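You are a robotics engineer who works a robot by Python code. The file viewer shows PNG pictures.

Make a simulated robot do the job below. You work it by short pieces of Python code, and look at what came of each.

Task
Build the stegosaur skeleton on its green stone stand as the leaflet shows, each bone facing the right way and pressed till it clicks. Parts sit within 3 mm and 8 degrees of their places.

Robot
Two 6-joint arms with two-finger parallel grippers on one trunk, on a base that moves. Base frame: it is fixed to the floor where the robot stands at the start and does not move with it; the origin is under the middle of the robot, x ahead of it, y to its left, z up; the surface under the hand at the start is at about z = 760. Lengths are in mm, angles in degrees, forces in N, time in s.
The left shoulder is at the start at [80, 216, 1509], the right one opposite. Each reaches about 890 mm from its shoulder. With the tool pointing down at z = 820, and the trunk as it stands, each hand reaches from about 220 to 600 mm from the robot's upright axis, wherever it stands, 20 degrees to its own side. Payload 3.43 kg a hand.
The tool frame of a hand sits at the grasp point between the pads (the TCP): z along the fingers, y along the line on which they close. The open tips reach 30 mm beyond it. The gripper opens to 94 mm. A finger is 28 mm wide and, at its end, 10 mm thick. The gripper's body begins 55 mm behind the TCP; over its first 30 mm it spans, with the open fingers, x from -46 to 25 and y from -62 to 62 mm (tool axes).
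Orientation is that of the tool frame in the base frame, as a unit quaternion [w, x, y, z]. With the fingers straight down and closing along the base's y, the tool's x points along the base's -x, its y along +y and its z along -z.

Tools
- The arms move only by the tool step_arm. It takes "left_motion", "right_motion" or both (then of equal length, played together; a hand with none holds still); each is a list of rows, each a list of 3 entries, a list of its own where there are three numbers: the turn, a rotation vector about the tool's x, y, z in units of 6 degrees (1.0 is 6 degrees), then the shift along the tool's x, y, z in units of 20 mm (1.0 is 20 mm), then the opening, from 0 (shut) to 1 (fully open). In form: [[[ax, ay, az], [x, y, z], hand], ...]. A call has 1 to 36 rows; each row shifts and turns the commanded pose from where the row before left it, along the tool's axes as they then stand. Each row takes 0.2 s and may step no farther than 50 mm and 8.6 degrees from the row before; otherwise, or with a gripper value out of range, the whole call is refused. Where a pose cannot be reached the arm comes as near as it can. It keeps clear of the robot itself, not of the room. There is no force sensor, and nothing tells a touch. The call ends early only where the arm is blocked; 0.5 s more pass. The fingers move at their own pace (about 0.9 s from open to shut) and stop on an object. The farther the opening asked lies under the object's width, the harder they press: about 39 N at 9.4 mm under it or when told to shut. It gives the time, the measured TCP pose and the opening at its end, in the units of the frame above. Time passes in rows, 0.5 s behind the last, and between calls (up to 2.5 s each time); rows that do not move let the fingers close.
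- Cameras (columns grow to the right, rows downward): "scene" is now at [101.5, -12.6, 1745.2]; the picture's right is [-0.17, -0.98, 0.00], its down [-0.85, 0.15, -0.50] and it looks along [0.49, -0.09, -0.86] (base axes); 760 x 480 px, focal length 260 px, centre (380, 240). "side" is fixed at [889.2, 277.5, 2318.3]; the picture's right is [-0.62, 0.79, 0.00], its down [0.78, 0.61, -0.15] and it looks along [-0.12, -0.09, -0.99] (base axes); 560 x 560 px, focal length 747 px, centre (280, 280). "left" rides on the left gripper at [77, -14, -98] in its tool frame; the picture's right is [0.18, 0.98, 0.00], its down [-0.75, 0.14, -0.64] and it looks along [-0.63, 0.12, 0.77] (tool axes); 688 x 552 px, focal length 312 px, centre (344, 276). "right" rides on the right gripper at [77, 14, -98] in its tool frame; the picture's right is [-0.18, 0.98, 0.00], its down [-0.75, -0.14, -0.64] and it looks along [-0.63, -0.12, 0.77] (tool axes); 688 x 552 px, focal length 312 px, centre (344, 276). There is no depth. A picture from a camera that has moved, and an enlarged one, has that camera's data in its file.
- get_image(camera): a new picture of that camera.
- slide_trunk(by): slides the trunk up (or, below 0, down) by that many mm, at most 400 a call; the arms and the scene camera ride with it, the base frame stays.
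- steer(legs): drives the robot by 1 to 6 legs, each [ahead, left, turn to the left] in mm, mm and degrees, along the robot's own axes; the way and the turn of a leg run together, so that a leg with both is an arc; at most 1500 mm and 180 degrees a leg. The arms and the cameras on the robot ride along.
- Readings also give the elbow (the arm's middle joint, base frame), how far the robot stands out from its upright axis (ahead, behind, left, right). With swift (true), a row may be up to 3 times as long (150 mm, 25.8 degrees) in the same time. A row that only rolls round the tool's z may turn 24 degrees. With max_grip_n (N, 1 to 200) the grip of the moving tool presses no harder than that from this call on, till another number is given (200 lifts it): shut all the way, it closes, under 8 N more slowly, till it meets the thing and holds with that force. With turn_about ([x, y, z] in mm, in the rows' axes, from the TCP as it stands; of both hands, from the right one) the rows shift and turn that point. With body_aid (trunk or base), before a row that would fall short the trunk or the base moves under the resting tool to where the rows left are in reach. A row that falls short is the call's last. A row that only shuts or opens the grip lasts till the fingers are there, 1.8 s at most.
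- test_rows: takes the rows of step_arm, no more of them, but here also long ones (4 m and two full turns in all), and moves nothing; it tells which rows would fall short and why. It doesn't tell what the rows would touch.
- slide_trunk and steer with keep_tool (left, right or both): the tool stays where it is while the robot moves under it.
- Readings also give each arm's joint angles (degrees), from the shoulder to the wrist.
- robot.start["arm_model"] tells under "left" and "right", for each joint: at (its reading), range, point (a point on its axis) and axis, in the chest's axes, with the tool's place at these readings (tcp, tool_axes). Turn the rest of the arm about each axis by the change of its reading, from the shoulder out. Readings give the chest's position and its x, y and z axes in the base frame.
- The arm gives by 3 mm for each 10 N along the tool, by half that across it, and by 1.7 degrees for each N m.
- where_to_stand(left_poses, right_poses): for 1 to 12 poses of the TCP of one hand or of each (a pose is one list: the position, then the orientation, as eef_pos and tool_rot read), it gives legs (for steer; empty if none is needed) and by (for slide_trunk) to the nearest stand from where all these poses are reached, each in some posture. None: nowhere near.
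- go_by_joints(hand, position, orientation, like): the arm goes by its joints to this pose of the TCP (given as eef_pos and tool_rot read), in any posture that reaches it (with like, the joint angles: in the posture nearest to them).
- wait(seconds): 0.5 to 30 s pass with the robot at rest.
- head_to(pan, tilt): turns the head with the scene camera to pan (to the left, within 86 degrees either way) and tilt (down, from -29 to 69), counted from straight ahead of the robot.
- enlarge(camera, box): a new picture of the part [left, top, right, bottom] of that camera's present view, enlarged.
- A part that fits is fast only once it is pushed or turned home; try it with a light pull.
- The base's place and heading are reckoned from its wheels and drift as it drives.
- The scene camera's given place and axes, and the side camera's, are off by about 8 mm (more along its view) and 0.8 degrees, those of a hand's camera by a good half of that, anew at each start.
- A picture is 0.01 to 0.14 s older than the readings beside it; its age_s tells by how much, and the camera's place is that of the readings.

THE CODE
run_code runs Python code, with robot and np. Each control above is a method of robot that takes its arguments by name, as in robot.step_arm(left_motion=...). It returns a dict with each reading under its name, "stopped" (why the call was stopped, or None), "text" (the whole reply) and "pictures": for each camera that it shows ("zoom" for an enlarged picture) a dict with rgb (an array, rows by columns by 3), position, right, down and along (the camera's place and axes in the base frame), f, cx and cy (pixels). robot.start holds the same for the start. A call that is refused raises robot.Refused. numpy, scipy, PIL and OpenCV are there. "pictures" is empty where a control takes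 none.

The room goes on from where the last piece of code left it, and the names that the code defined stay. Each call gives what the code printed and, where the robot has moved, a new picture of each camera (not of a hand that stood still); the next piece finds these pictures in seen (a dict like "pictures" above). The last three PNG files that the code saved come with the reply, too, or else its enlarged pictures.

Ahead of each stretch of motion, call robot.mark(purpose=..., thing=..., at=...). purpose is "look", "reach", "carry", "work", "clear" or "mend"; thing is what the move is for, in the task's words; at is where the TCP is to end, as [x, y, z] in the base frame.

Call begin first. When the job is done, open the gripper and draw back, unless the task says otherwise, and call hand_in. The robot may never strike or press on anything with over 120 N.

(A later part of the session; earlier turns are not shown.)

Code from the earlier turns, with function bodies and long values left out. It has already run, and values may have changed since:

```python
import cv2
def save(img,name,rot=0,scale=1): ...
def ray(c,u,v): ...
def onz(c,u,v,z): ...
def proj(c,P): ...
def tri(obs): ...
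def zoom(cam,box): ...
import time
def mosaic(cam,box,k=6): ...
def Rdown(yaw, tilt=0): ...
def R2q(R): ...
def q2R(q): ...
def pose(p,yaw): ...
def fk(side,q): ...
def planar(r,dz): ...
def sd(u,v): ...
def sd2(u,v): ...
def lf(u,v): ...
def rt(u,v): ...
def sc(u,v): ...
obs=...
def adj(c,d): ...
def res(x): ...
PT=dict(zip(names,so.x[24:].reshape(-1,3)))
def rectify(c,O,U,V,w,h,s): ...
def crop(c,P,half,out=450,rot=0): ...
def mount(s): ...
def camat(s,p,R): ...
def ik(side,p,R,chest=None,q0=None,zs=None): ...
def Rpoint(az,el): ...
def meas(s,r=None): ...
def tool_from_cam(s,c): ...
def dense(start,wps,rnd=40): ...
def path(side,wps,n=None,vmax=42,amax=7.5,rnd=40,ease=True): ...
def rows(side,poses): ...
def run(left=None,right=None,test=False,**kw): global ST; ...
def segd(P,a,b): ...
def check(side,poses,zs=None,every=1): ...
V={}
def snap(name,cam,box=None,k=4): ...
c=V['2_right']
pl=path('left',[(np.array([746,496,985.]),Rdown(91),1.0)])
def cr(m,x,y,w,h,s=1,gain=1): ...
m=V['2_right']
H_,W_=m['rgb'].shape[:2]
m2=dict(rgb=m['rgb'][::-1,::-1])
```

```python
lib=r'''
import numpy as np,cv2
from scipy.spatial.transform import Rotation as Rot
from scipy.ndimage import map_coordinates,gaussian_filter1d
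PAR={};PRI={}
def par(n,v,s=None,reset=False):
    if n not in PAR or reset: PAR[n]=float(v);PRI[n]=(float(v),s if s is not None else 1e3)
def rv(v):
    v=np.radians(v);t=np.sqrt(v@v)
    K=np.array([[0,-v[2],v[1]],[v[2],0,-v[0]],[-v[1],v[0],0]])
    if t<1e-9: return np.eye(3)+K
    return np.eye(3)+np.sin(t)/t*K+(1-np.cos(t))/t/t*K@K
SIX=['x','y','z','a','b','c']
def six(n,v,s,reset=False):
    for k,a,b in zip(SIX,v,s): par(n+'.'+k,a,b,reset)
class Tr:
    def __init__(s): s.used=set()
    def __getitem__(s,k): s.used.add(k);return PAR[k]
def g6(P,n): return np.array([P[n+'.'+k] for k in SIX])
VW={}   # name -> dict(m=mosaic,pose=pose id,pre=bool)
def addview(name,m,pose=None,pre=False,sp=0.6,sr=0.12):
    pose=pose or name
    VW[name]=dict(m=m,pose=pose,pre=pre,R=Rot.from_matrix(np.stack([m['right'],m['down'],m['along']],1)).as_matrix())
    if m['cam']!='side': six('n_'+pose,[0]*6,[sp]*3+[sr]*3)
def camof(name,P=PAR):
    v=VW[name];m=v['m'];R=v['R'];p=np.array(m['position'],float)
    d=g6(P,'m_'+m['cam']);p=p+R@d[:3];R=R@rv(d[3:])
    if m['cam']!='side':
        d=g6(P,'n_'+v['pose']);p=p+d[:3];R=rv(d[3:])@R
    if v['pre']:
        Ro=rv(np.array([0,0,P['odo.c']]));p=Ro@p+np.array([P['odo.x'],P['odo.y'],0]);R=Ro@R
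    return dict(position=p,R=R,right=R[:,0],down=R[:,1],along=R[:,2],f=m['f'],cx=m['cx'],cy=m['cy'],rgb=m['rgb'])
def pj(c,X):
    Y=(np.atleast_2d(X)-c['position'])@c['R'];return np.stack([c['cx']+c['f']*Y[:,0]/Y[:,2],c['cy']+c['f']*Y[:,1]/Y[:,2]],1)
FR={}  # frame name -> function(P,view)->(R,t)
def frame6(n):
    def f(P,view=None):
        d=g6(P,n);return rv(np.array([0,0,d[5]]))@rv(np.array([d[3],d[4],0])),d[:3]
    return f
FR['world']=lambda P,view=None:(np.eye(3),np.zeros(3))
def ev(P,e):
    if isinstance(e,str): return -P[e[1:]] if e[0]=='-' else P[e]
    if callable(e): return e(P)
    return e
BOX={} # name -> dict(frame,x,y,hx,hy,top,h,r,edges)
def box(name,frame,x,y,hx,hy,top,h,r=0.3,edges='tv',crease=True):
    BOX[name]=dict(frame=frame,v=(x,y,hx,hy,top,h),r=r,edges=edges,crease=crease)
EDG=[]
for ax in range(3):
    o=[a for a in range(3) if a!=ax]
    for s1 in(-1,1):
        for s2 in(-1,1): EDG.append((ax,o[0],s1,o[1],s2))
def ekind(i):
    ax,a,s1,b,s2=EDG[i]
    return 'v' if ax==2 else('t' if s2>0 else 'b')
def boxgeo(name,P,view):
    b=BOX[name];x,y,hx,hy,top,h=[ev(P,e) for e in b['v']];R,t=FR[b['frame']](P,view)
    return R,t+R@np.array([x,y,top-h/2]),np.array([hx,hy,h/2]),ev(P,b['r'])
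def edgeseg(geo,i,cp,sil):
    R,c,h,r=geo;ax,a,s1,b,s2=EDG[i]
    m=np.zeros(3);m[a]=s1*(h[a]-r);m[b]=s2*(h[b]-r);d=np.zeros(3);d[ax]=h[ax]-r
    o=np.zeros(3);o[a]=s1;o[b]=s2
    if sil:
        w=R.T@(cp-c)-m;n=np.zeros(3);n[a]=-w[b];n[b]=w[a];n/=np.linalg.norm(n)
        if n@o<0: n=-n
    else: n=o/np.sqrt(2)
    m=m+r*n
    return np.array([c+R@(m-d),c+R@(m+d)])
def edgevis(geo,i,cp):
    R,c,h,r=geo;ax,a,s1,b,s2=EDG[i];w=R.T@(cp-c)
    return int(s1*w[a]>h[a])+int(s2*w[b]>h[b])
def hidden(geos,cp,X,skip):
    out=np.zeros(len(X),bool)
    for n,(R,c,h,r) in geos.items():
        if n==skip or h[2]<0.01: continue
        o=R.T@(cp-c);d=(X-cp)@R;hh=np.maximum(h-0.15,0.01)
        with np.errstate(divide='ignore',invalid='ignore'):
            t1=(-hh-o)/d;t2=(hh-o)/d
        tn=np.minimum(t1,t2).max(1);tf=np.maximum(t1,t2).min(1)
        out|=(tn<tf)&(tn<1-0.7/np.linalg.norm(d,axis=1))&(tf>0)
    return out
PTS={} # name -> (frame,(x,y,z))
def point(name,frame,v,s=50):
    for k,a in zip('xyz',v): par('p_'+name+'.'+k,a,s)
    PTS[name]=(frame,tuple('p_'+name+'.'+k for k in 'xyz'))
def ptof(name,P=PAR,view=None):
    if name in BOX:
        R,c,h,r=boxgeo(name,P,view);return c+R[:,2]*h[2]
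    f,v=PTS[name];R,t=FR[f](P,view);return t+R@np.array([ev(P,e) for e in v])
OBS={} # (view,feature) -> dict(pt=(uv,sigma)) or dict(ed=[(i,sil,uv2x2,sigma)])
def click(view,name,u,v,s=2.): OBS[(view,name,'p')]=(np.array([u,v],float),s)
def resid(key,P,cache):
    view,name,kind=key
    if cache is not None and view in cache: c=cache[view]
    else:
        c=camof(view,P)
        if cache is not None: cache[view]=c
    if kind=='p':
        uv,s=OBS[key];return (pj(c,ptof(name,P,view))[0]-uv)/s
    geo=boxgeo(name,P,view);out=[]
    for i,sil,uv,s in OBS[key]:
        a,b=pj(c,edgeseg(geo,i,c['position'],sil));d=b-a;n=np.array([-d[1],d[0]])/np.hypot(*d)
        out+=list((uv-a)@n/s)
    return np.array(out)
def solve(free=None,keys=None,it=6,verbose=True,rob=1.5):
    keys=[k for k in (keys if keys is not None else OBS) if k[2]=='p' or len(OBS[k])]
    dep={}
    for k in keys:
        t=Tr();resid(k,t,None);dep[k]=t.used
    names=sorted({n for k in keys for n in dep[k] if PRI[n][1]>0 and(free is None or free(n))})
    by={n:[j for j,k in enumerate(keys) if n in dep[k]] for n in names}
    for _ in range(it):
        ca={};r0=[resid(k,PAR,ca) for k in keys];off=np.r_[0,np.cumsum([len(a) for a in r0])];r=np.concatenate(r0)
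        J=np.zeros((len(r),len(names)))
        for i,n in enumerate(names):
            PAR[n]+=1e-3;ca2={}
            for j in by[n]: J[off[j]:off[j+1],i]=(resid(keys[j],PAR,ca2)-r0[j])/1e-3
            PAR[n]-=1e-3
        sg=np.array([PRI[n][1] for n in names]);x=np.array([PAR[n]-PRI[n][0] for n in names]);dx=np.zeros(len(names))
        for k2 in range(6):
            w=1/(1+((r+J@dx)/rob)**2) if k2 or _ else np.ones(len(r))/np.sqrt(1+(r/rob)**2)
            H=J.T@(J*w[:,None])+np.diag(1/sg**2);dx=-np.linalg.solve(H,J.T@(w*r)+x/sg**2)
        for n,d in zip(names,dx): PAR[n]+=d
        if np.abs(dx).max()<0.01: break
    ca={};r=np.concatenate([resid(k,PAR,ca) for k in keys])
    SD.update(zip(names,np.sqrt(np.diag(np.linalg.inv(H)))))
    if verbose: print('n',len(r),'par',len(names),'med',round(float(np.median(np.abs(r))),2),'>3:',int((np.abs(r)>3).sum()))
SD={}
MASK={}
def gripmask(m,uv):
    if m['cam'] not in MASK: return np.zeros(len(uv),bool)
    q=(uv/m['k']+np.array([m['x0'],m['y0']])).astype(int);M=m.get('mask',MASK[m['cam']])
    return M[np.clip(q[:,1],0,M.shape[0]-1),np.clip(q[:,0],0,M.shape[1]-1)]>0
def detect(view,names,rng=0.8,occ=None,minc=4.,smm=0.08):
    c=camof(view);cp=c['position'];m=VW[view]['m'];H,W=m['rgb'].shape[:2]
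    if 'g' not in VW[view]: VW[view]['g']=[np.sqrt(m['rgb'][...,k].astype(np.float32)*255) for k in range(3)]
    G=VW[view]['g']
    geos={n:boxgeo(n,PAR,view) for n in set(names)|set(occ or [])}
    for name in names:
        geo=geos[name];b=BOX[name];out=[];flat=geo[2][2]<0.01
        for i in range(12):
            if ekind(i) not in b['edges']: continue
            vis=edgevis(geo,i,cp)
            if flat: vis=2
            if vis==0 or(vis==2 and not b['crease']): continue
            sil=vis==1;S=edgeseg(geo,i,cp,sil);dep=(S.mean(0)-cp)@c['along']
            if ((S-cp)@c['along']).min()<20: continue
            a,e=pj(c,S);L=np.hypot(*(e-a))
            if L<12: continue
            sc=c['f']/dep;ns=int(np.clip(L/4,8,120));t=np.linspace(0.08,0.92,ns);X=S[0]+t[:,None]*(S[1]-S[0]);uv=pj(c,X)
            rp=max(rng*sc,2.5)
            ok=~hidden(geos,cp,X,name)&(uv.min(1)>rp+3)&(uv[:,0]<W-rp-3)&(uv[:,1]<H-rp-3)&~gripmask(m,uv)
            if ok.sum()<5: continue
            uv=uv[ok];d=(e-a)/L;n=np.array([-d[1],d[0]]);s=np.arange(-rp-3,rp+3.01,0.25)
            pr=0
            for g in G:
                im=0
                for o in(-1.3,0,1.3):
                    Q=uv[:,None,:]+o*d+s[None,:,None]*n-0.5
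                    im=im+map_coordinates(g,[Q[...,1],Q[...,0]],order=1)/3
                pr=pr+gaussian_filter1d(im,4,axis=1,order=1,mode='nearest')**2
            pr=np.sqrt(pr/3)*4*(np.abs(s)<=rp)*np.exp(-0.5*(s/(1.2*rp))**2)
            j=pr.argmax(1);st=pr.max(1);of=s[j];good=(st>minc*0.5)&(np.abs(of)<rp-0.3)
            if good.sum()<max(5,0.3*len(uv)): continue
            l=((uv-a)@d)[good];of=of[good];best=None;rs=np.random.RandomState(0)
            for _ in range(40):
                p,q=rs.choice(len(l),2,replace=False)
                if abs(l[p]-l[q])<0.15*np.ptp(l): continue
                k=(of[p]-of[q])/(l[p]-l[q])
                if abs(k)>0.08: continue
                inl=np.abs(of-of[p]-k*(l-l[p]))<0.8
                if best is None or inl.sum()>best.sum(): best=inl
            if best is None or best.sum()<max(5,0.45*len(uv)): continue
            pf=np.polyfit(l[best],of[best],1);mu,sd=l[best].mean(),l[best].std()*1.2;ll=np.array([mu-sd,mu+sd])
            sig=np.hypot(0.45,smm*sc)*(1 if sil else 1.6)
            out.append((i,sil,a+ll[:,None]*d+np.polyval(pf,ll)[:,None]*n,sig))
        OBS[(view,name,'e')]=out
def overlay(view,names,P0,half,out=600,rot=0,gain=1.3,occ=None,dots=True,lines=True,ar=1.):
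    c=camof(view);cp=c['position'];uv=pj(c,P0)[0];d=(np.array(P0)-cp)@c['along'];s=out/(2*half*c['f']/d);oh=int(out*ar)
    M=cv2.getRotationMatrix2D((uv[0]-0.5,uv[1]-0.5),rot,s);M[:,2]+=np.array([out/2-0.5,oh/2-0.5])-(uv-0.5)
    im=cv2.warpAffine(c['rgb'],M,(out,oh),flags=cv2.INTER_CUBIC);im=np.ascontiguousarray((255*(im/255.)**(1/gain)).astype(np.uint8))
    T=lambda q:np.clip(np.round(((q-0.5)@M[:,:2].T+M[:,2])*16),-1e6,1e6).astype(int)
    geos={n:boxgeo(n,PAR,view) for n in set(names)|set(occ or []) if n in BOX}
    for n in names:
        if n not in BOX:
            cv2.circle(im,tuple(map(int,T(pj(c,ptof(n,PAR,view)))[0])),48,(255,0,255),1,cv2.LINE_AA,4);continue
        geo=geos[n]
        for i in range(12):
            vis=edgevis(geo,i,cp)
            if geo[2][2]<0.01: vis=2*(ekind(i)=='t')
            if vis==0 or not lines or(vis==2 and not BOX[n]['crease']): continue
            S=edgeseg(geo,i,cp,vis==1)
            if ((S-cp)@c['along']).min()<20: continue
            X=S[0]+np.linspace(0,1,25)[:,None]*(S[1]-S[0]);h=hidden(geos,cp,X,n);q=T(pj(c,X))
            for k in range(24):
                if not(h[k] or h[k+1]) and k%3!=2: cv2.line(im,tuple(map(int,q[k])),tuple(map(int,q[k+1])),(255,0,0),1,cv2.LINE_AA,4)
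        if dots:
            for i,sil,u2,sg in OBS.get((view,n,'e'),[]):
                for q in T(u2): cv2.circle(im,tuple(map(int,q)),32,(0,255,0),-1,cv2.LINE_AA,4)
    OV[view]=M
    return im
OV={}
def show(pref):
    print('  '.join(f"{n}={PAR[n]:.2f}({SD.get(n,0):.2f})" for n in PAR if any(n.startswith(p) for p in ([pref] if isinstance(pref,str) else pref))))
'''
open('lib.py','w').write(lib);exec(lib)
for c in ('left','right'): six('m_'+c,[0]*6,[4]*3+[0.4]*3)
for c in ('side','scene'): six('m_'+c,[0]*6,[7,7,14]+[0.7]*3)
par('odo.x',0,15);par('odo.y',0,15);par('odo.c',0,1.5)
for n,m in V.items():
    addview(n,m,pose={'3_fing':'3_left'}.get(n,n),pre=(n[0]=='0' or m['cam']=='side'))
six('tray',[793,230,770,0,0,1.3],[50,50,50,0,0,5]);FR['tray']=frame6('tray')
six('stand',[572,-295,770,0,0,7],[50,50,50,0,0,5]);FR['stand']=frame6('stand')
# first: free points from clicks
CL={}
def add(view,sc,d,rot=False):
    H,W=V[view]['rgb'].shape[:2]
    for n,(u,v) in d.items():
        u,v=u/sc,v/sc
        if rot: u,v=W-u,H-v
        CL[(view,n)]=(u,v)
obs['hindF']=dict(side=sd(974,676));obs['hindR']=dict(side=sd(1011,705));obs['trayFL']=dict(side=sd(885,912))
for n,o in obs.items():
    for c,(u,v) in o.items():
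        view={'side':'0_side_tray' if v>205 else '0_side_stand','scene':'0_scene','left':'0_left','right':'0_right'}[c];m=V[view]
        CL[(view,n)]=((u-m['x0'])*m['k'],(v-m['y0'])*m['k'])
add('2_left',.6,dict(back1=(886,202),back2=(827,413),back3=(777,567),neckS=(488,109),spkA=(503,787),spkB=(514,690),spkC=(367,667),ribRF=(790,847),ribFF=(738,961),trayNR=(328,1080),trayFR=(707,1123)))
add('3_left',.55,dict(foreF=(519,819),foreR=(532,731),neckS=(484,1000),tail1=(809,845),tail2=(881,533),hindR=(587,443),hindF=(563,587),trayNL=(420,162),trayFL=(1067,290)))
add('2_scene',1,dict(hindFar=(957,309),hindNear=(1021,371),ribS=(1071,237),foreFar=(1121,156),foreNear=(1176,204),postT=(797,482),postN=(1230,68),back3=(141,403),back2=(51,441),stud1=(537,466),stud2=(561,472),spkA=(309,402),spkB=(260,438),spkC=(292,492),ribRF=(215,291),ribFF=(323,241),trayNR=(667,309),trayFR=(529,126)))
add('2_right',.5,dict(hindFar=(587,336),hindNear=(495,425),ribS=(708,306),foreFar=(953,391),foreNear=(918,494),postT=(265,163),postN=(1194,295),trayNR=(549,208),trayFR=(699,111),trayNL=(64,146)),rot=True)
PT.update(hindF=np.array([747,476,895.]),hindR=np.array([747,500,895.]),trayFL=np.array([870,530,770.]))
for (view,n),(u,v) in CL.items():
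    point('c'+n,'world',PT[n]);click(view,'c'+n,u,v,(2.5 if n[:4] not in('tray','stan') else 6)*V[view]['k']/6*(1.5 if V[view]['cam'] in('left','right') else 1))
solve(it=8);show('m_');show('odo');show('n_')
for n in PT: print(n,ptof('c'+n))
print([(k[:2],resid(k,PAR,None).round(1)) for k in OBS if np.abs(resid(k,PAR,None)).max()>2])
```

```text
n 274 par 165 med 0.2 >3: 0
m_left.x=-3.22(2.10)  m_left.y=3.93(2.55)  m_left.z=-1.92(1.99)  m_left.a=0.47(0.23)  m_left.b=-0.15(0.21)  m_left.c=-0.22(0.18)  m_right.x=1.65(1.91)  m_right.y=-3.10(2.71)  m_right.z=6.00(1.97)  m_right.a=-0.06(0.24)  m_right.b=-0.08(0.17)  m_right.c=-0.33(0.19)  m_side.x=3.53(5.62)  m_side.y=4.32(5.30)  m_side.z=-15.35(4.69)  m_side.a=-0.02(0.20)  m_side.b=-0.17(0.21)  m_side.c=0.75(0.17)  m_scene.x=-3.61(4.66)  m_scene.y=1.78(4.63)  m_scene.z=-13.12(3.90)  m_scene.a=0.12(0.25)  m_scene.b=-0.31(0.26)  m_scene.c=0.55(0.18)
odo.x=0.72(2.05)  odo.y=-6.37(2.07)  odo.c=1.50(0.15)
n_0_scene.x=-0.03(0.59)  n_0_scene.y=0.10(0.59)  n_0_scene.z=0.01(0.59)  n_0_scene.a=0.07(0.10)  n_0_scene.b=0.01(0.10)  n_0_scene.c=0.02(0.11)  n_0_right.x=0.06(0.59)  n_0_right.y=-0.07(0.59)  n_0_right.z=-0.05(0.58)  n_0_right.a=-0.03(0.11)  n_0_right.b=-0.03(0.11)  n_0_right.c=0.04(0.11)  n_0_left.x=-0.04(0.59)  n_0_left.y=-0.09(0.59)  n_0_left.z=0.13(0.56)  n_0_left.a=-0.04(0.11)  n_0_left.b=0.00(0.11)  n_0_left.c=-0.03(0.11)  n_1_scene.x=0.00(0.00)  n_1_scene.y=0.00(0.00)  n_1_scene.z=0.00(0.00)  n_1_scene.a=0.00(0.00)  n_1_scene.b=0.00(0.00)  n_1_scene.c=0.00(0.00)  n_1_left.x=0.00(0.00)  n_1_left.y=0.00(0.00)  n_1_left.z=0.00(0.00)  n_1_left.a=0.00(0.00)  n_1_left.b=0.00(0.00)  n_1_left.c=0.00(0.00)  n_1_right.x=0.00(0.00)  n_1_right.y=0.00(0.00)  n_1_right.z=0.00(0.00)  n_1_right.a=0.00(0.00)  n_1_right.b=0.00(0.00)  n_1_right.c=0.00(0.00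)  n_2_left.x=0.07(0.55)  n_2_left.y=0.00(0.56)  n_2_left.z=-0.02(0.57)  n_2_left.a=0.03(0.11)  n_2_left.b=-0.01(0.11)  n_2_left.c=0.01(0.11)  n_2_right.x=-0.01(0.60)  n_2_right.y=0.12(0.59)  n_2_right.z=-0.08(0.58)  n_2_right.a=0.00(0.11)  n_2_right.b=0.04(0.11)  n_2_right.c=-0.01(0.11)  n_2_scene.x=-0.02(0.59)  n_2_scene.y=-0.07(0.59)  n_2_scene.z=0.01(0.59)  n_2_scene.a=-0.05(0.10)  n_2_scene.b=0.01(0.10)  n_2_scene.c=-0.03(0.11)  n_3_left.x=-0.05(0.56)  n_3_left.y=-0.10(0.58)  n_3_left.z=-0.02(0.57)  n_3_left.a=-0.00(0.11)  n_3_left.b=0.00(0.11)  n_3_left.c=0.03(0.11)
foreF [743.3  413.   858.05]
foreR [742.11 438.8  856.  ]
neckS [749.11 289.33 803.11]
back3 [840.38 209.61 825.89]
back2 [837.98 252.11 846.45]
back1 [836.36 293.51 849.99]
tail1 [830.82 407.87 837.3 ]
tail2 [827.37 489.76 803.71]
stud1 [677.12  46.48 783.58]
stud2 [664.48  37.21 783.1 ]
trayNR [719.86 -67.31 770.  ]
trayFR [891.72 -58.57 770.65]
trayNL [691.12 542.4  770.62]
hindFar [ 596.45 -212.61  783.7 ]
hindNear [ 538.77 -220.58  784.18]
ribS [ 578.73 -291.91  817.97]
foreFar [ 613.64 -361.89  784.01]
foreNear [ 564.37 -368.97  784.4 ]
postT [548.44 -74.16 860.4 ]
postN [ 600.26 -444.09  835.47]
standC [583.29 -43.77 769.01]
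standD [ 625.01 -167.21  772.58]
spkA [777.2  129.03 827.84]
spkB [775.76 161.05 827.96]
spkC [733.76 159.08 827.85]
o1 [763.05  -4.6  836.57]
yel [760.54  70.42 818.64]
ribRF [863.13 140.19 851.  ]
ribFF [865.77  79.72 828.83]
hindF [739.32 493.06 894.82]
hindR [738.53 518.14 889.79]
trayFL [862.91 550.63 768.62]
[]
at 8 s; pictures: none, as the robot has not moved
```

```python
def loc(frame,X):
    R,t=FR[frame](PAR,None);return R.T@(np.array(X)-t)
# gripper masks
for s,polys in dict(left=[[(100,318),(120,290),(135,285),(192,207),(212,205),(228,180),(257,180),(256,240),(248,270),(232,316),(590,350),(610,385),(640,445),(688,500),(688,552),(0,552),(75,380)],[(460,218),(480,220),(502,255),(520,260),(563,340),(590,350),(463,348),(437,265)]],right=[[(55,425),(80,382),(100,378),(160,278),(183,268),(200,230),(228,227),(250,275),(238,315),(212,397),(495,366),(456,290),(446,255),(448,190),(478,190),(500,222),(522,225),(603,326),(620,328),(652,370),(625,415),(688,500),(688,552),(0,552)]]).items():
    M=np.zeros((552,688),np.uint8)
    for p in polys: cv2.fillPoly(M,[np.array(p,np.int32)],1)
    MASK[s]=M
# frames
d=ptof('ctrayNL')-ptof('ctrayNR');PAR['tray.c']=np.degrees(np.arctan2(-d[0],d[1]))
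ctr=(ptof('ctrayNL')+ptof('ctrayFR'))/2
six('tray',[ctr[0],ctr[1],770.5,0,0,PAR['tray.c']],[20,20,20,0,0,3],True)
d=ptof('cpostT')-ptof('cpostN');p=ptof('cribS')
six('stand',[p[0],p[1],772,0,0,np.degrees(np.arctan2(-d[0],d[1]))],[20,20,20,0,0,3],True)
show(['tray.','stand.'])
for n in PT:
    print(n,loc('stand' if n in('hindFar','hindNear','ribS','foreFar','foreNear','postT','postN','standC','standD') else 'tray',ptof('c'+n)))
m=V['3_fing']
save(np.vstack([np.hstack([cr(m,580,20,260,300,2,1.8),cr(m,1430,150,260,300,2,1.8)]),np.hstack([cr(m,410,640,130,130,2,1.3),cr(m,800,685,130,130,2,1.3),cr(m,1640,780,130,130,2,1.3),cr(m,1945,815,130,130,2,1.3)])]),'a.png')
```

```text
tray.x=791.42(0.00)  tray.y=241.91(0.00)  tray.z=770.50(0.00)  tray.a=0.00(0.00)  tray.b=0.00(0.00)  tray.c=2.70(0.00)  stand.x=578.73(0.00)  stand.y=-291.91(0.00)  stand.z=772.00(0.00)  stand.a=0.00(0.00)  stand.b=0.00(0.00)  stand.c=7.97(0.00)
foreF [-40.02 173.16  87.55]
foreR [-39.99 198.99  85.5 ]
neckS [-40.03  49.35  32.61]
back3 [ 47.39 -34.58  55.39]
back2 [46.99  7.99 75.95]
back1 [47.32 49.42 79.49]
tail1 [ 47.17 163.92  66.8 ]
tail2 [ 47.57 245.88  33.21]
stud1 [-123.38 -189.84   13.08]
stud2 [-136.44 -198.5    12.6 ]
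trayNR [ -86.04 -305.51   -0.5 ]
trayFR [  86.04 -304.87    0.15]
trayNL [-86.04 304.87   0.12]
hindFar [28.55 76.08 11.7 ]
hindNear [-29.68  76.18  12.18]
ribS [ 0.    0.   45.97]
foreFar [ 24.86 -74.14  12.01]
foreNear [-24.92 -74.32  12.4 ]
postT [  0.21 219.85  88.4 ]
postN [   0.21 -153.69   63.47]
standC [ 38.93 245.1   -2.99]
standD [ 63.13 117.07   0.58]
spkA [ -19.52 -112.09   57.34]
spkB [-19.45 -80.04  57.46]
spkC [-61.5  -80.03  57.35]
o1 [ -39.95 -244.9    66.07]
yel [ -38.93 -169.85   48.14]
ribRF [  66.84 -104.99   80.5 ]
ribFF [  66.63 -165.51   58.33]
hindF [-40.22 253.32 124.32]
hindR [-39.83 278.41 119.29]
trayFL [ 85.95 305.01  -1.88]
at 8 s; pictures: a.png
```

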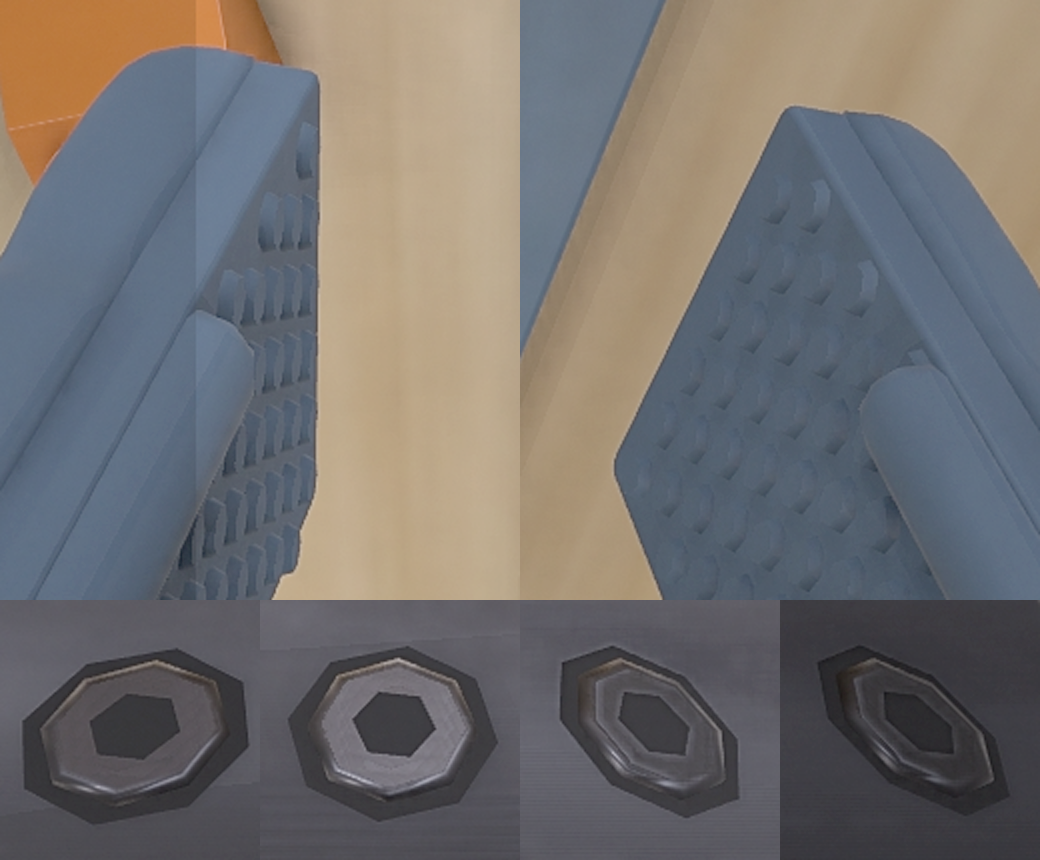

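```python
def toolof(view,P=PAR):
    v=VW[view];m=v['m'];mp,mR=mount(m['cam']);d=g6(P,'n_'+v['pose'])
    R=rv(d[3:])@v['R'];p=np.array(m['position'])+d[:3];Rt=R@mR.T
    return Rt,p-Rt@mp
FR['grip']=lambda P,view:toolof(view,P)
par('g.px',13.5,1);par('g.py',47.4,0.6);par('g.pz',30,0.6);par('g.sx',25,3);par('g.sz',-65,15);par('g.s1',40,20);par('g.s2',20,20)
for n,v,uv,s in (('f1',('g.px','-g.py','g.pz'),(739.5,56),2),('f2',('-g.px','-g.py','g.pz'),(738,266),4),('f3',('g.px','g.py','g.pz'),(1565.5,202),2),('f4',('-g.px','g.py','g.pz'),(1476.5,383),2),
  ('s1',('g.sx','-g.s1','g.sz'),(477.5,703.5),1.5),('s2',('g.sx','-g.s2','g.sz'),(867,747.5),1.5),('s3',('g.sx','g.s2','g.sz'),(1707,841.5),1.5),('s4',('g.sx','g.s1','g.sz'),(2014,876.5),1.5)):
    PTS[n]=('grip',v);click('3_fing',n,*uv,s)
solve(it=8);show(['m_left','g.'])
print([(k[:2],resid(k,PAR,None).round(1)) for k in OBS if np.abs(resid(k,PAR,None)).max()>1.5])
for n in PT:
    print(n,ptof('c'+n))
```

```text
n 290 par 172 med 0.21 >3: 0
m_left.x=-6.35(0.40)  m_left.y=1.64(0.69)  m_left.z=-0.80(1.35)  m_left.a=0.38(0.21)  m_left.b=0.10(0.13)  m_left.c=-0.14(0.07)  g.px=13.67(0.20)  g.py=47.69(0.43)  g.pz=29.83(0.59)  g.sx=24.60(0.71)  g.sz=-63.91(0.98)  g.s1=39.21(0.62)  g.s2=21.52(0.35)
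[(('0_side_tray', 'co1'), array([ 1.5, -1.1])), (('0_side_tray', 'cribRF'), array([ 1.7, -0.4]))]
foreF [741.37 413.15 856.15]
foreR [740.15 438.92 854.05]
neckS [747.51 289.56 801.37]
back3 [838.64 210.16 824.39]
back2 [836.15 252.59 844.83]
back1 [834.43 293.9  848.37]
tail1 [828.85 408.19 835.82]
tail2 [825.26 490.08 802.51]
stud1 [676.01  47.15 782.16]
stud2 [663.42  37.89 781.68]
trayNR [719.09 -66.2  768.25]
trayFR [890.51 -57.48 769.29]
trayNL [689.3  542.41 769.09]
hindFar [ 595.97 -211.64  782.55]
hindNear [ 538.42 -219.69  783.12]
ribS [ 578.44 -290.79  816.8 ]
foreFar [ 613.37 -360.54  782.86]
foreNear [ 564.21 -367.68  783.31]
postT [547.85 -73.59 859.14]
postN [ 600.2  -442.56  834.25]
standC [582.73 -42.91 767.3 ]
standD [ 624.38 -166.27  771.39]
spkA [775.74 129.7  826.32]
spkB [774.25 161.65 826.46]
spkC [732.36 159.66 826.31]
o1 [762.01  -3.61 834.75]
yel [759.18  71.15 817.1 ]
ribRF [861.45 140.89 849.52]
ribFF [864.19  80.54 827.44]
hindF [737.09 493.14 892.56]
hindR [736.28 518.21 887.46]
trayFL [860.68 550.86 767.91]
at 8 s; pictures: none, as the robot has not moved
```

```python
d=ptof('ctrayNL')-ptof('ctrayNR');ctr=(ptof('ctrayNL')+ptof('ctrayFR'))/2
six('tray',[ctr[0],ctr[1],769,0,0,np.degrees(np.arctan2(-d[0],d[1]))],[20,20,20,0.03,0.03,3],True)
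d=ptof('cpostT')-ptof('cpostN');p=ptof('cribS')
six('stand',[p[0],p[1],771,0,0,np.degrees(np.arctan2(-d[0],d[1]))],[20,20,20,0.03,0.03,3],True)
par('so.hx',6.2,1);par('so.hy',8.2,1);par('so.ix',3.2,1);par('so.iy',5.2,1)
par('st.hw',29,3);par('st.hy',76,3);par('st.fw',25,3);par('st.fy',-74.2,3);par('st.sh',12,2);par('st.rh',46,3)
par('st.pw',4,1);par('st.ty',219.8,3);par('st.th',88.3,3);par('st.ny',-153.7,3);par('st.nh',63.4,3)
box('sHF','stand','st.hw','st.hy','so.hx','so.hy','st.sh','st.sh',edges='tvb');box('sHN','stand','-st.hw','st.hy','so.hx','so.hy','st.sh','st.sh',edges='tvb')
box('sFF','stand','st.fw','st.fy','so.hx','so.hy','st.sh','st.sh',edges='tvb');box('sFN','stand','-st.fw','st.fy','so.hx','so.hy','st.sh','st.sh',edges='tvb')
box('sR','stand',0,0,'so.hx','so.hy','st.rh','st.rh',edges='tvb')
box('pT','stand',0,'st.ty','st.pw','st.pw','st.th','st.th',r=0.5,edges='tvb',crease=False);box('pN','stand',0,'st.ny','st.pw','st.pw','st.nh','st.nh',r=0.5,edges='tvb',crease=False)
STB=['sHF','sHN','sFF','sFN','sR','pT','pN']
par('tr.hx',86,3);par('tr.hy',305,4)
box('trayB','tray',0,0,'tr.hx','tr.hy',0,8,r=1.2,edges='t',crease=False)
# parts: own frames
PS={}
def partframe(n):
    def f(P,view=None):
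        st=PS[n].get(view,PS[n].get(None)) ;return frame6(st)(P)
    return f
def part(n,X,yaw):
    PS[n]={None:n+'@t'};six(n+'@t',[*X,0,0,yaw],[10,10,10,0.5,0.5,2],True);FR[n]=partframe(n)
ty=PAR['tray.c']
h=(ptof('chindF')+ptof('chindR'))/2;part('hind',[h[0],h[1],890],ty)
f=(ptof('cforeF')+ptof('cforeR'))/2;part('fore',f,ty)
par('hip.d',13,1);par('hip.hx',18,2);par('hip.hy',21,2);par('hip.h',14,3);par('hip.r',1.5,0.7)
for n in('hind','fore'):
    box(n+'SF',n,0,'-hip.d','so.hx','so.hy',0,0,r=0,edges='t');box(n+'SR',n,0,'hip.d','so.hx','so.hy',0,0,r=0,edges='t')
    box(n+'B',n,0,0,'hip.hx','hip.hy',0,'hip.h',r='hip.r',edges='tvb',crease=False)
part('back',ptof('cback2'),ty);part('neck',ptof('cneckS'),ty);part('tail',ptof('ctail1'),ty)
par('bk.d1',41.4,2);par('bk.z1',3.5,2);par('bk.d3',-42.5,2);par('bk.z3',-20.5,2);par('tl.d',82,2);par('tl.z',-33.4,2)
box('bk1','back',0,'bk.d1','so.hx','so.hy','bk.z1',12);box('bk2','back',0,0,'so.hx','so.hy',0,12);box('bk3','back',0,'bk.d3','so.hx','so.hy','bk.z3',12)
box('nkS','neck',0,0,'so.hx','so.hy',0,12);box('tl1','tail',0,0,'so.hx','so.hy',0,12);box('tl2','tail',0,'tl.d','so.hx','so.hy','tl.z',12)
TB=['hindSF','hindSR','hindB','foreSF','foreSR','foreB','bk1','bk2','bk3','nkS','tl1','tl2']
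def grid(ims,nc=3):
    ims=list(ims)
    while len(ims)%nc: ims.append(np.zeros_like(ims[0]))
    return np.vstack([np.hstack(ims[i:i+nc]) for i in range(0,len(ims),nc)])
save(grid([overlay('3_left',TB,ptof('hindB'),35,450),overlay('3_left',TB,ptof('foreB'),35,450),overlay('0_side_tray',TB,ptof('hindB'),35,450),overlay('0_left',TB,ptof('foreB'),35,450),overlay('2_left',TB,ptof('bk1'),25,450),overlay('2_left',TB,ptof('nkS'),25,450),overlay('3_left',TB,ptof('tl1'),25,450),overlay('3_left',TB,ptof('tl2'),25,450),overlay('2_right',TB,ptof('hindB'),60,450,180)]),'a.png')
save(grid([overlay(v,STB,ptof(b),22,400) for v in('2_right','0_right','2_scene') for b in('sHN','sFF','pN')]),'b.png')
```

```text
at 8 s; pictures: a.png, b.png
```

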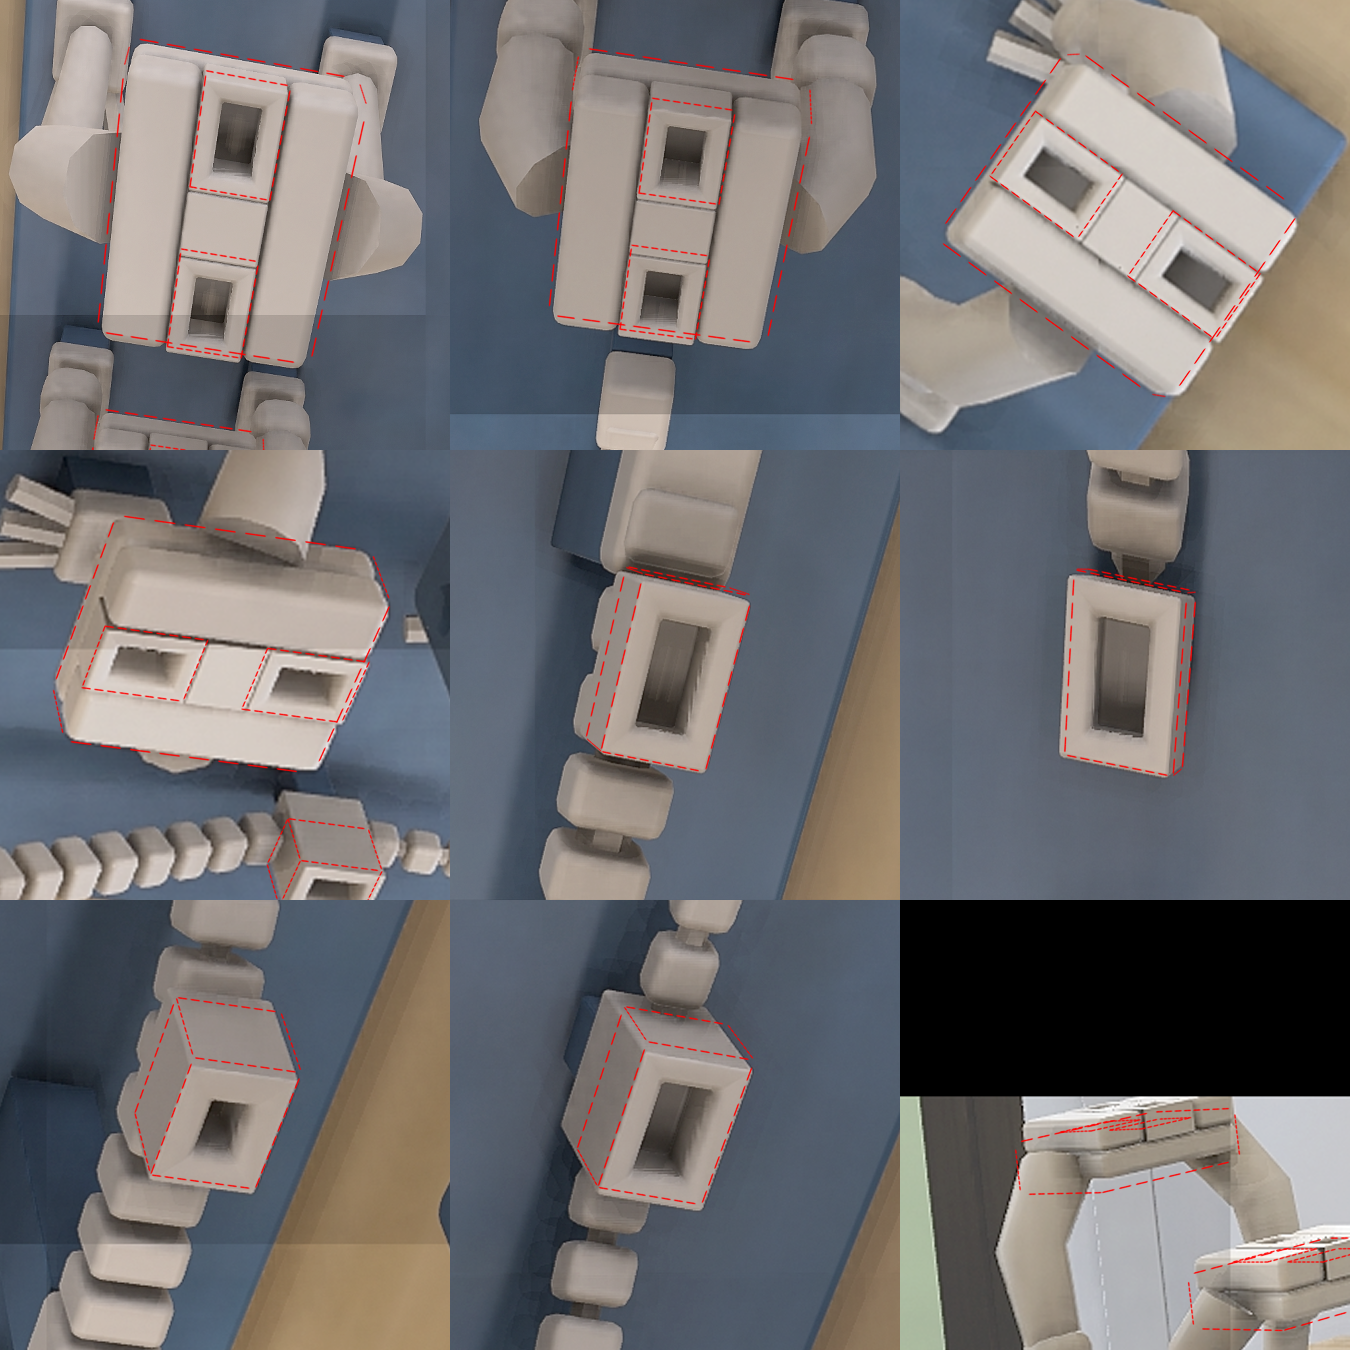

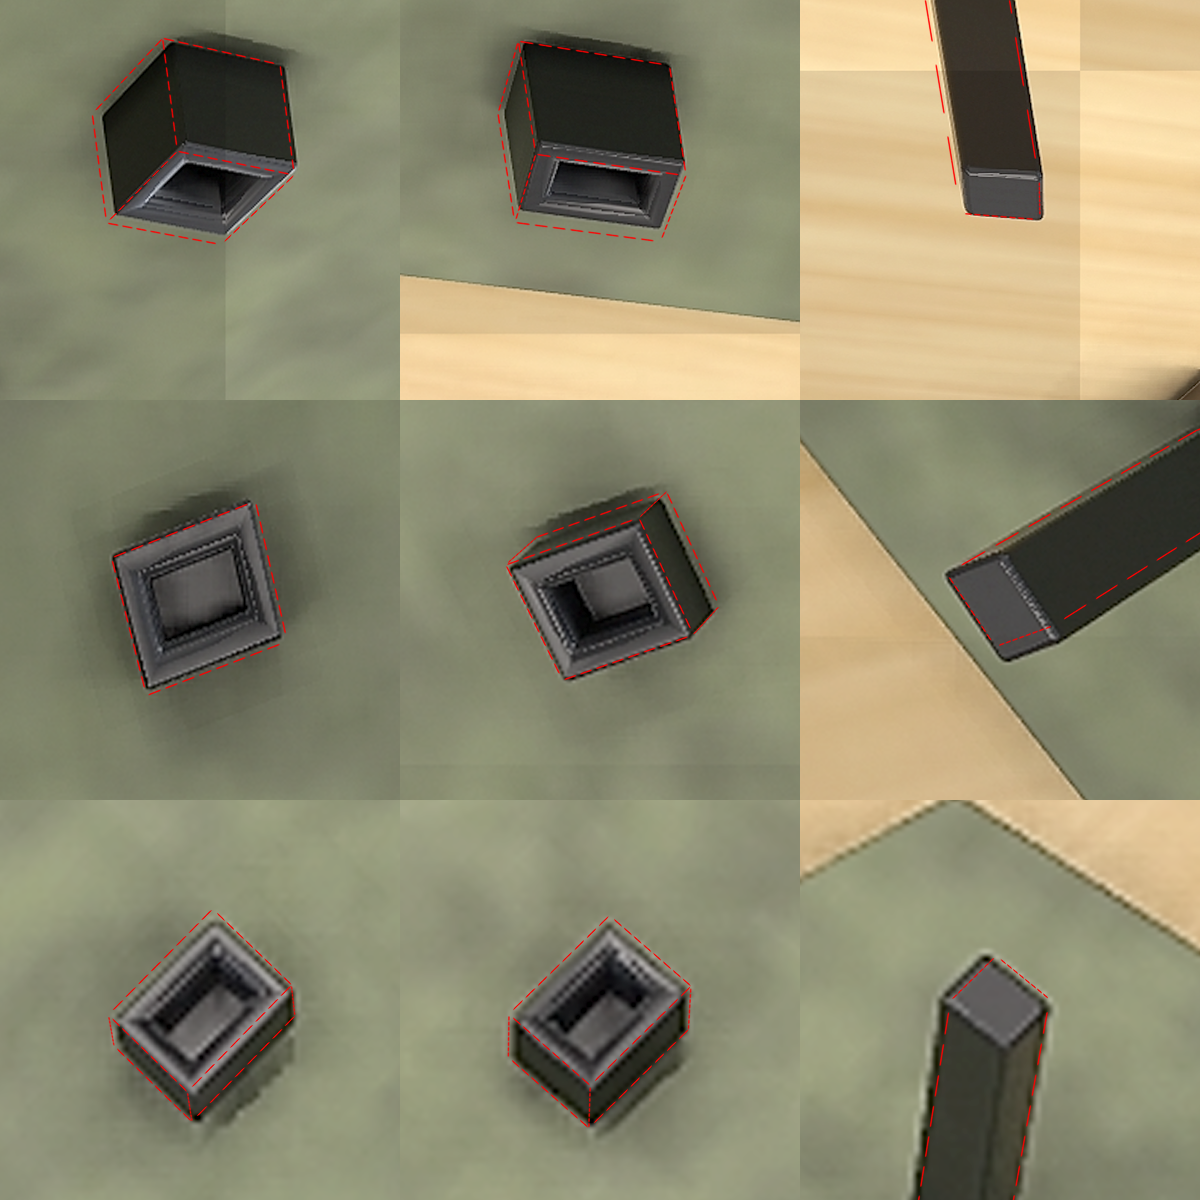

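```python
for n in ('bk','nk','t1','t2','hs'):
    par(n+'.hx',6.2,1);par(n+'.hy',8.3,1)
for n,v in dict(bk=13,nk=18,t1=13,t2=18).items(): par(n+'.h',v,4)
box('bk1','back',0,'bk.d1','bk.hx','bk.hy','bk.z1','bk.h');box('bk2','back',0,0,'bk.hx','bk.hy',0,'bk.h');box('bk3','back',0,'bk.d3','bk.hx','bk.hy','bk.z3','bk.h')
box('nkS','neck',0,0,'nk.hx','nk.hy',0,'nk.h');box('tl1','tail',0,0,'t1.hx','t1.hy',0,'t1.h');box('tl2','tail',0,'tl.d','t2.hx','t2.hy','tl.z','t2.h')
for n in('hind','fore'):
    box(n+'SF',n,0,'-hip.d','hs.hx','hs.hy',0,0,r=0,edges='t');box(n+'SR',n,0,'hip.d','hs.hx','hs.hy',0,0,r=0,edges='t')
PAR['hip.hx']=17.3;PAR['hip.h']=13;PAR['hind@t.z']+=1.5
SEE={'0_side_tray':TB+['trayB'],'0_scene':['bk1','bk2','bk3','nkS','trayB','sHF','sHN','sR','pT'],'0_right':['sHF','sHN','sFF','sFN','sR','pN','bk3','trayB'],'0_left':['foreSF','foreSR','foreB','bk1','bk2','bk3','nkS','tl1','tl2'],
'0_side_stand':STB,'1_scene':STB,'1_right':['pN'],'2_left':['bk1','bk2','bk3','nkS','trayB'],'2_right':STB+['hindB','foreB','trayB'],'2_scene':STB+['bk2','bk3','trayB'],'3_left':['hindSF','hindSR','hindB','foreSF','foreSR','foreB','tl1','tl2','nkS','trayB']}
def det(view,rng):
    ns=SEE[view]
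    detect(view,[n for n in ns if n[-2:] not in('SF','SR')],rng=rng,occ=[n for n in ns if n!='trayB'])
    detect(view,[n for n in ns if n[-2:] in('SF','SR')],rng=rng*0.7)
for k in list(OBS):
    if k[2]=='p' and k[1][0]=='c': OBS[k]=(OBS[k][0],OBS[k][1]*1.5)
t=time.time()
for rng in (1.6,1.2,0.8,0.6):
    for v in SEE: det(v,rng)
    solve(it=3)
print(time.time()-t)
show(['m_','g.','odo']);show(['so.','st.','tr.','hip','bk','nk','t1','t2','tl','hs']);show(['tray.','stand.']+[n+'@' for n in PS]);show('n_')
save(grid([overlay('3_left',TB,ptof('hindB'),35,450),overlay('3_left',TB,ptof('foreB'),35,450),overlay('0_side_tray',TB,ptof('hindB'),35,450),overlay('0_left',TB,ptof('foreB'),35,450),overlay('2_left',TB,ptof('bk1'),25,450),overlay('2_left',TB,ptof('nkS'),25,450),overlay('3_left',TB,ptof('tl1'),25,450),overlay('3_left',TB,ptof('tl2'),25,450),overlay('2_right',TB,ptof('hindB'),60,450,180)]),'a.png')
save(grid([overlay(v,STB,ptof(b),22,400) for v in('2_right','0_right','2_scene') for b in('sHN','sFF','pN')]),'b.png')
```

```text
n 1200 par 266 med 0.34 >3: 66
n 1216 par 266 med 0.29 >3: 26
n 1224 par 266 med 0.27 >3: 20
n 1216 par 266 med 0.27 >3: 15
42.64873671531677
m_left.x=-6.50(0.27)  m_left.y=2.15(0.45)  m_left.z=-1.48(1.06)  m_left.a=0.52(0.08)  m_left.b=0.15(0.08)  m_left.c=-0.12(0.05)  m_right.x=1.41(0.79)  m_right.y=-6.75(1.11)  m_right.z=8.58(0.85)  m_right.a=-0.23(0.08)  m_right.b=0.13(0.09)  m_right.c=-0.50(0.09)  m_side.x=-1.17(1.69)  m_side.y=2.11(1.53)  m_side.z=-9.27(2.48)  m_side.a=-0.08(0.06)  m_side.b=0.04(0.06)  m_side.c=0.49(0.08)  m_scene.x=2.22(1.24)  m_scene.y=5.18(1.41)  m_scene.z=-6.76(1.71)  m_scene.a=0.22(0.09)  m_scene.b=-0.69(0.09)  m_scene.c=0.46(0.09)  odo.x=0.48(0.65)  odo.y=-5.91(0.97)  odo.c=1.51(0.08)  g.px=13.71(0.18)  g.py=47.91(0.35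)  g.pz=29.78(0.58)  g.sx=24.40(0.49)  g.sz=-64.41(0.83)  g.s1=39.45(0.48)  g.s2=21.65(0.27)
so.hx=6.08(0.02)  so.hy=7.91(0.02)  so.ix=3.20(0.00)  so.iy=5.20(0.00)  st.hw=28.98(0.05)  st.hy=75.90(0.11)  st.fw=25.00(0.04)  st.fy=-73.92(0.11)  st.sh=10.75(0.05)  st.rh=44.77(0.09)  st.pw=4.38(0.02)  st.ty=218.67(0.30)  st.th=87.05(0.18)  st.ny=-153.24(0.21)  st.nh=63.11(0.13)  tr.hx=86.38(0.14)  tr.hy=305.08(0.43)  hip.d=12.93(0.04)  hip.hx=17.02(0.04)  hip.hy=21.12(0.06)  hip.h=15.75(0.13)  hip.r=1.90(0.20)  bk.d1=42.02(0.08)  bk.z1=2.91(0.25)  bk.d3=-42.01(0.11)  bk.z3=-19.98(0.25)  tl.d=82.14(0.21)  tl.z=-31.89(0.43)  bk.hx=6.17(0.03)  bk.hy=7.99(0.02)  nk.hx=6.22(0.04)  nk.hy=8.01(0.03)  t1.hx=6.20(0.04)  t1.hy=7.96(0.05)  t2.hx=6.21(0.05)  t2.hy=7.95(0.04)  hs.hx=6.11(0.03)  hs.hy=7.95(0.04)  bk.h=13.00(4.00)  nk.h=18.00(4.00)  t1.h=13.00(4.00)  t2.h=18.00(4.00)
tray.x=789.65(0.49)  tray.y=243.48(0.57)  tray.z=771.23(0.82)  tray.a=-0.01(0.03)  tray.b=0.00(0.03)  tray.c=2.87(0.06)  stand.x=579.11(0.52)  stand.y=-290.52(0.74)  stand.z=770.70(0.78)  stand.a=-0.00(0.02)  stand.b=-0.00(0.03)  stand.c=8.45(0.05)  hind@t.x=736.19(0.58)  hind@t.y=505.88(0.72)  hind@t.z=893.21(0.86)  hind@t.a=0.26(0.24)  hind@t.b=0.01(0.28)  hind@t.c=2.84(0.13)  fore@t.x=740.11(0.54)  fore@t.y=425.97(0.65)  fore@t.z=857.20(0.83)  fore@t.a=0.21(0.20)  fore@t.b=0.02(0.25)  fore@t.c=2.92(0.13)  back@t.x=835.97(0.47)  back@t.y=252.52(0.56)  back@t.z=846.27(0.84)  back@t.a=0.03(0.24)  back@t.b=-0.10(0.23)  back@t.c=2.79(0.10)  neck@t.x=746.82(0.48)  neck@t.y=290.14(0.56)  neck@t.z=803.39(0.81)  neck@t.a=-0.02(0.25)  neck@t.b=0.01(0.30)  neck@t.c=3.23(0.29)  tail@t.x=828.16(0.53)  tail@t.y=408.43(0.67)  tail@t.z=837.26(0.85)  tail@t.a=-0.09(0.28)  tail@t.b=-0.09(0.29)  tail@t.c=2.92(0.13)
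n_0_scene.x=-0.07(0.55)  n_0_scene.y=-0.04(0.57)  n_0_scene.z=0.01(0.50)  n_0_scene.a=0.02(0.08)  n_0_scene.b=-0.03(0.08)  n_0_scene.c=0.01(0.08)  n_0_right.x=0.16(0.55)  n_0_right.y=-0.04(0.53)  n_0_right.z=-0.27(0.49)  n_0_right.a=0.04(0.08)  n_0_right.b=-0.03(0.08)  n_0_right.c=-0.06(0.09)  n_0_left.x=-0.10(0.54)  n_0_left.y=0.07(0.53)  n_0_left.z=0.27(0.45)  n_0_left.a=0.03(0.07)  n_0_left.b=0.01(0.08)  n_0_left.c=0.02(0.09)  n_1_scene.x=-0.08(0.56)  n_1_scene.y=-0.08(0.56)  n_1_scene.z=0.03(0.51)  n_1_scene.a=0.02(0.07)  n_1_scene.b=-0.00(0.07)  n_1_scene.c=-0.02(0.08)  n_1_left.x=0.00(0.00)  n_1_left.y=0.00(0.00)  n_1_left.z=0.00(0.00)  n_1_left.a=0.00(0.00)  n_1_left.b=0.00(0.00)  n_1_left.c=0.00(0.00)  n_1_right.x=-0.05(0.54)  n_1_right.y=-0.01(0.54)  n_1_right.z=0.06(0.59)  n_1_right.a=-0.09(0.09)  n_1_right.b=-0.03(0.09)  n_1_right.c=-0.00(0.12)  n_2_left.x=0.00(0.43)  n_2_left.y=-0.01(0.45)  n_2_left.z=-0.22(0.41)  n_2_left.a=0.07(0.08)  n_2_left.b=-0.02(0.07)  n_2_left.c=0.07(0.07)  n_2_right.x=-0.09(0.58)  n_2_right.y=0.06(0.54)  n_2_right.z=-0.11(0.51)  n_2_right.a=-0.11(0.08)  n_2_right.b=0.01(0.08)  n_2_right.c=0.06(0.08)  n_2_scene.x=0.13(0.55)  n_2_scene.y=0.10(0.56)  n_2_scene.z=-0.05(0.48)  n_2_scene.a=-0.01(0.07)  n_2_scene.b=0.01(0.07)  n_2_scene.c=0.01(0.07)  n_3_left.x=0.10(0.48)  n_3_left.y=-0.10(0.49)  n_3_left.z=0.23(0.40)  n_3_left.a=-0.04(0.08)  n_3_left.b=0.06(0.07)  n_3_left.c=-0.04(0.07)
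at 8 s; pictures: a.png, b.png
```

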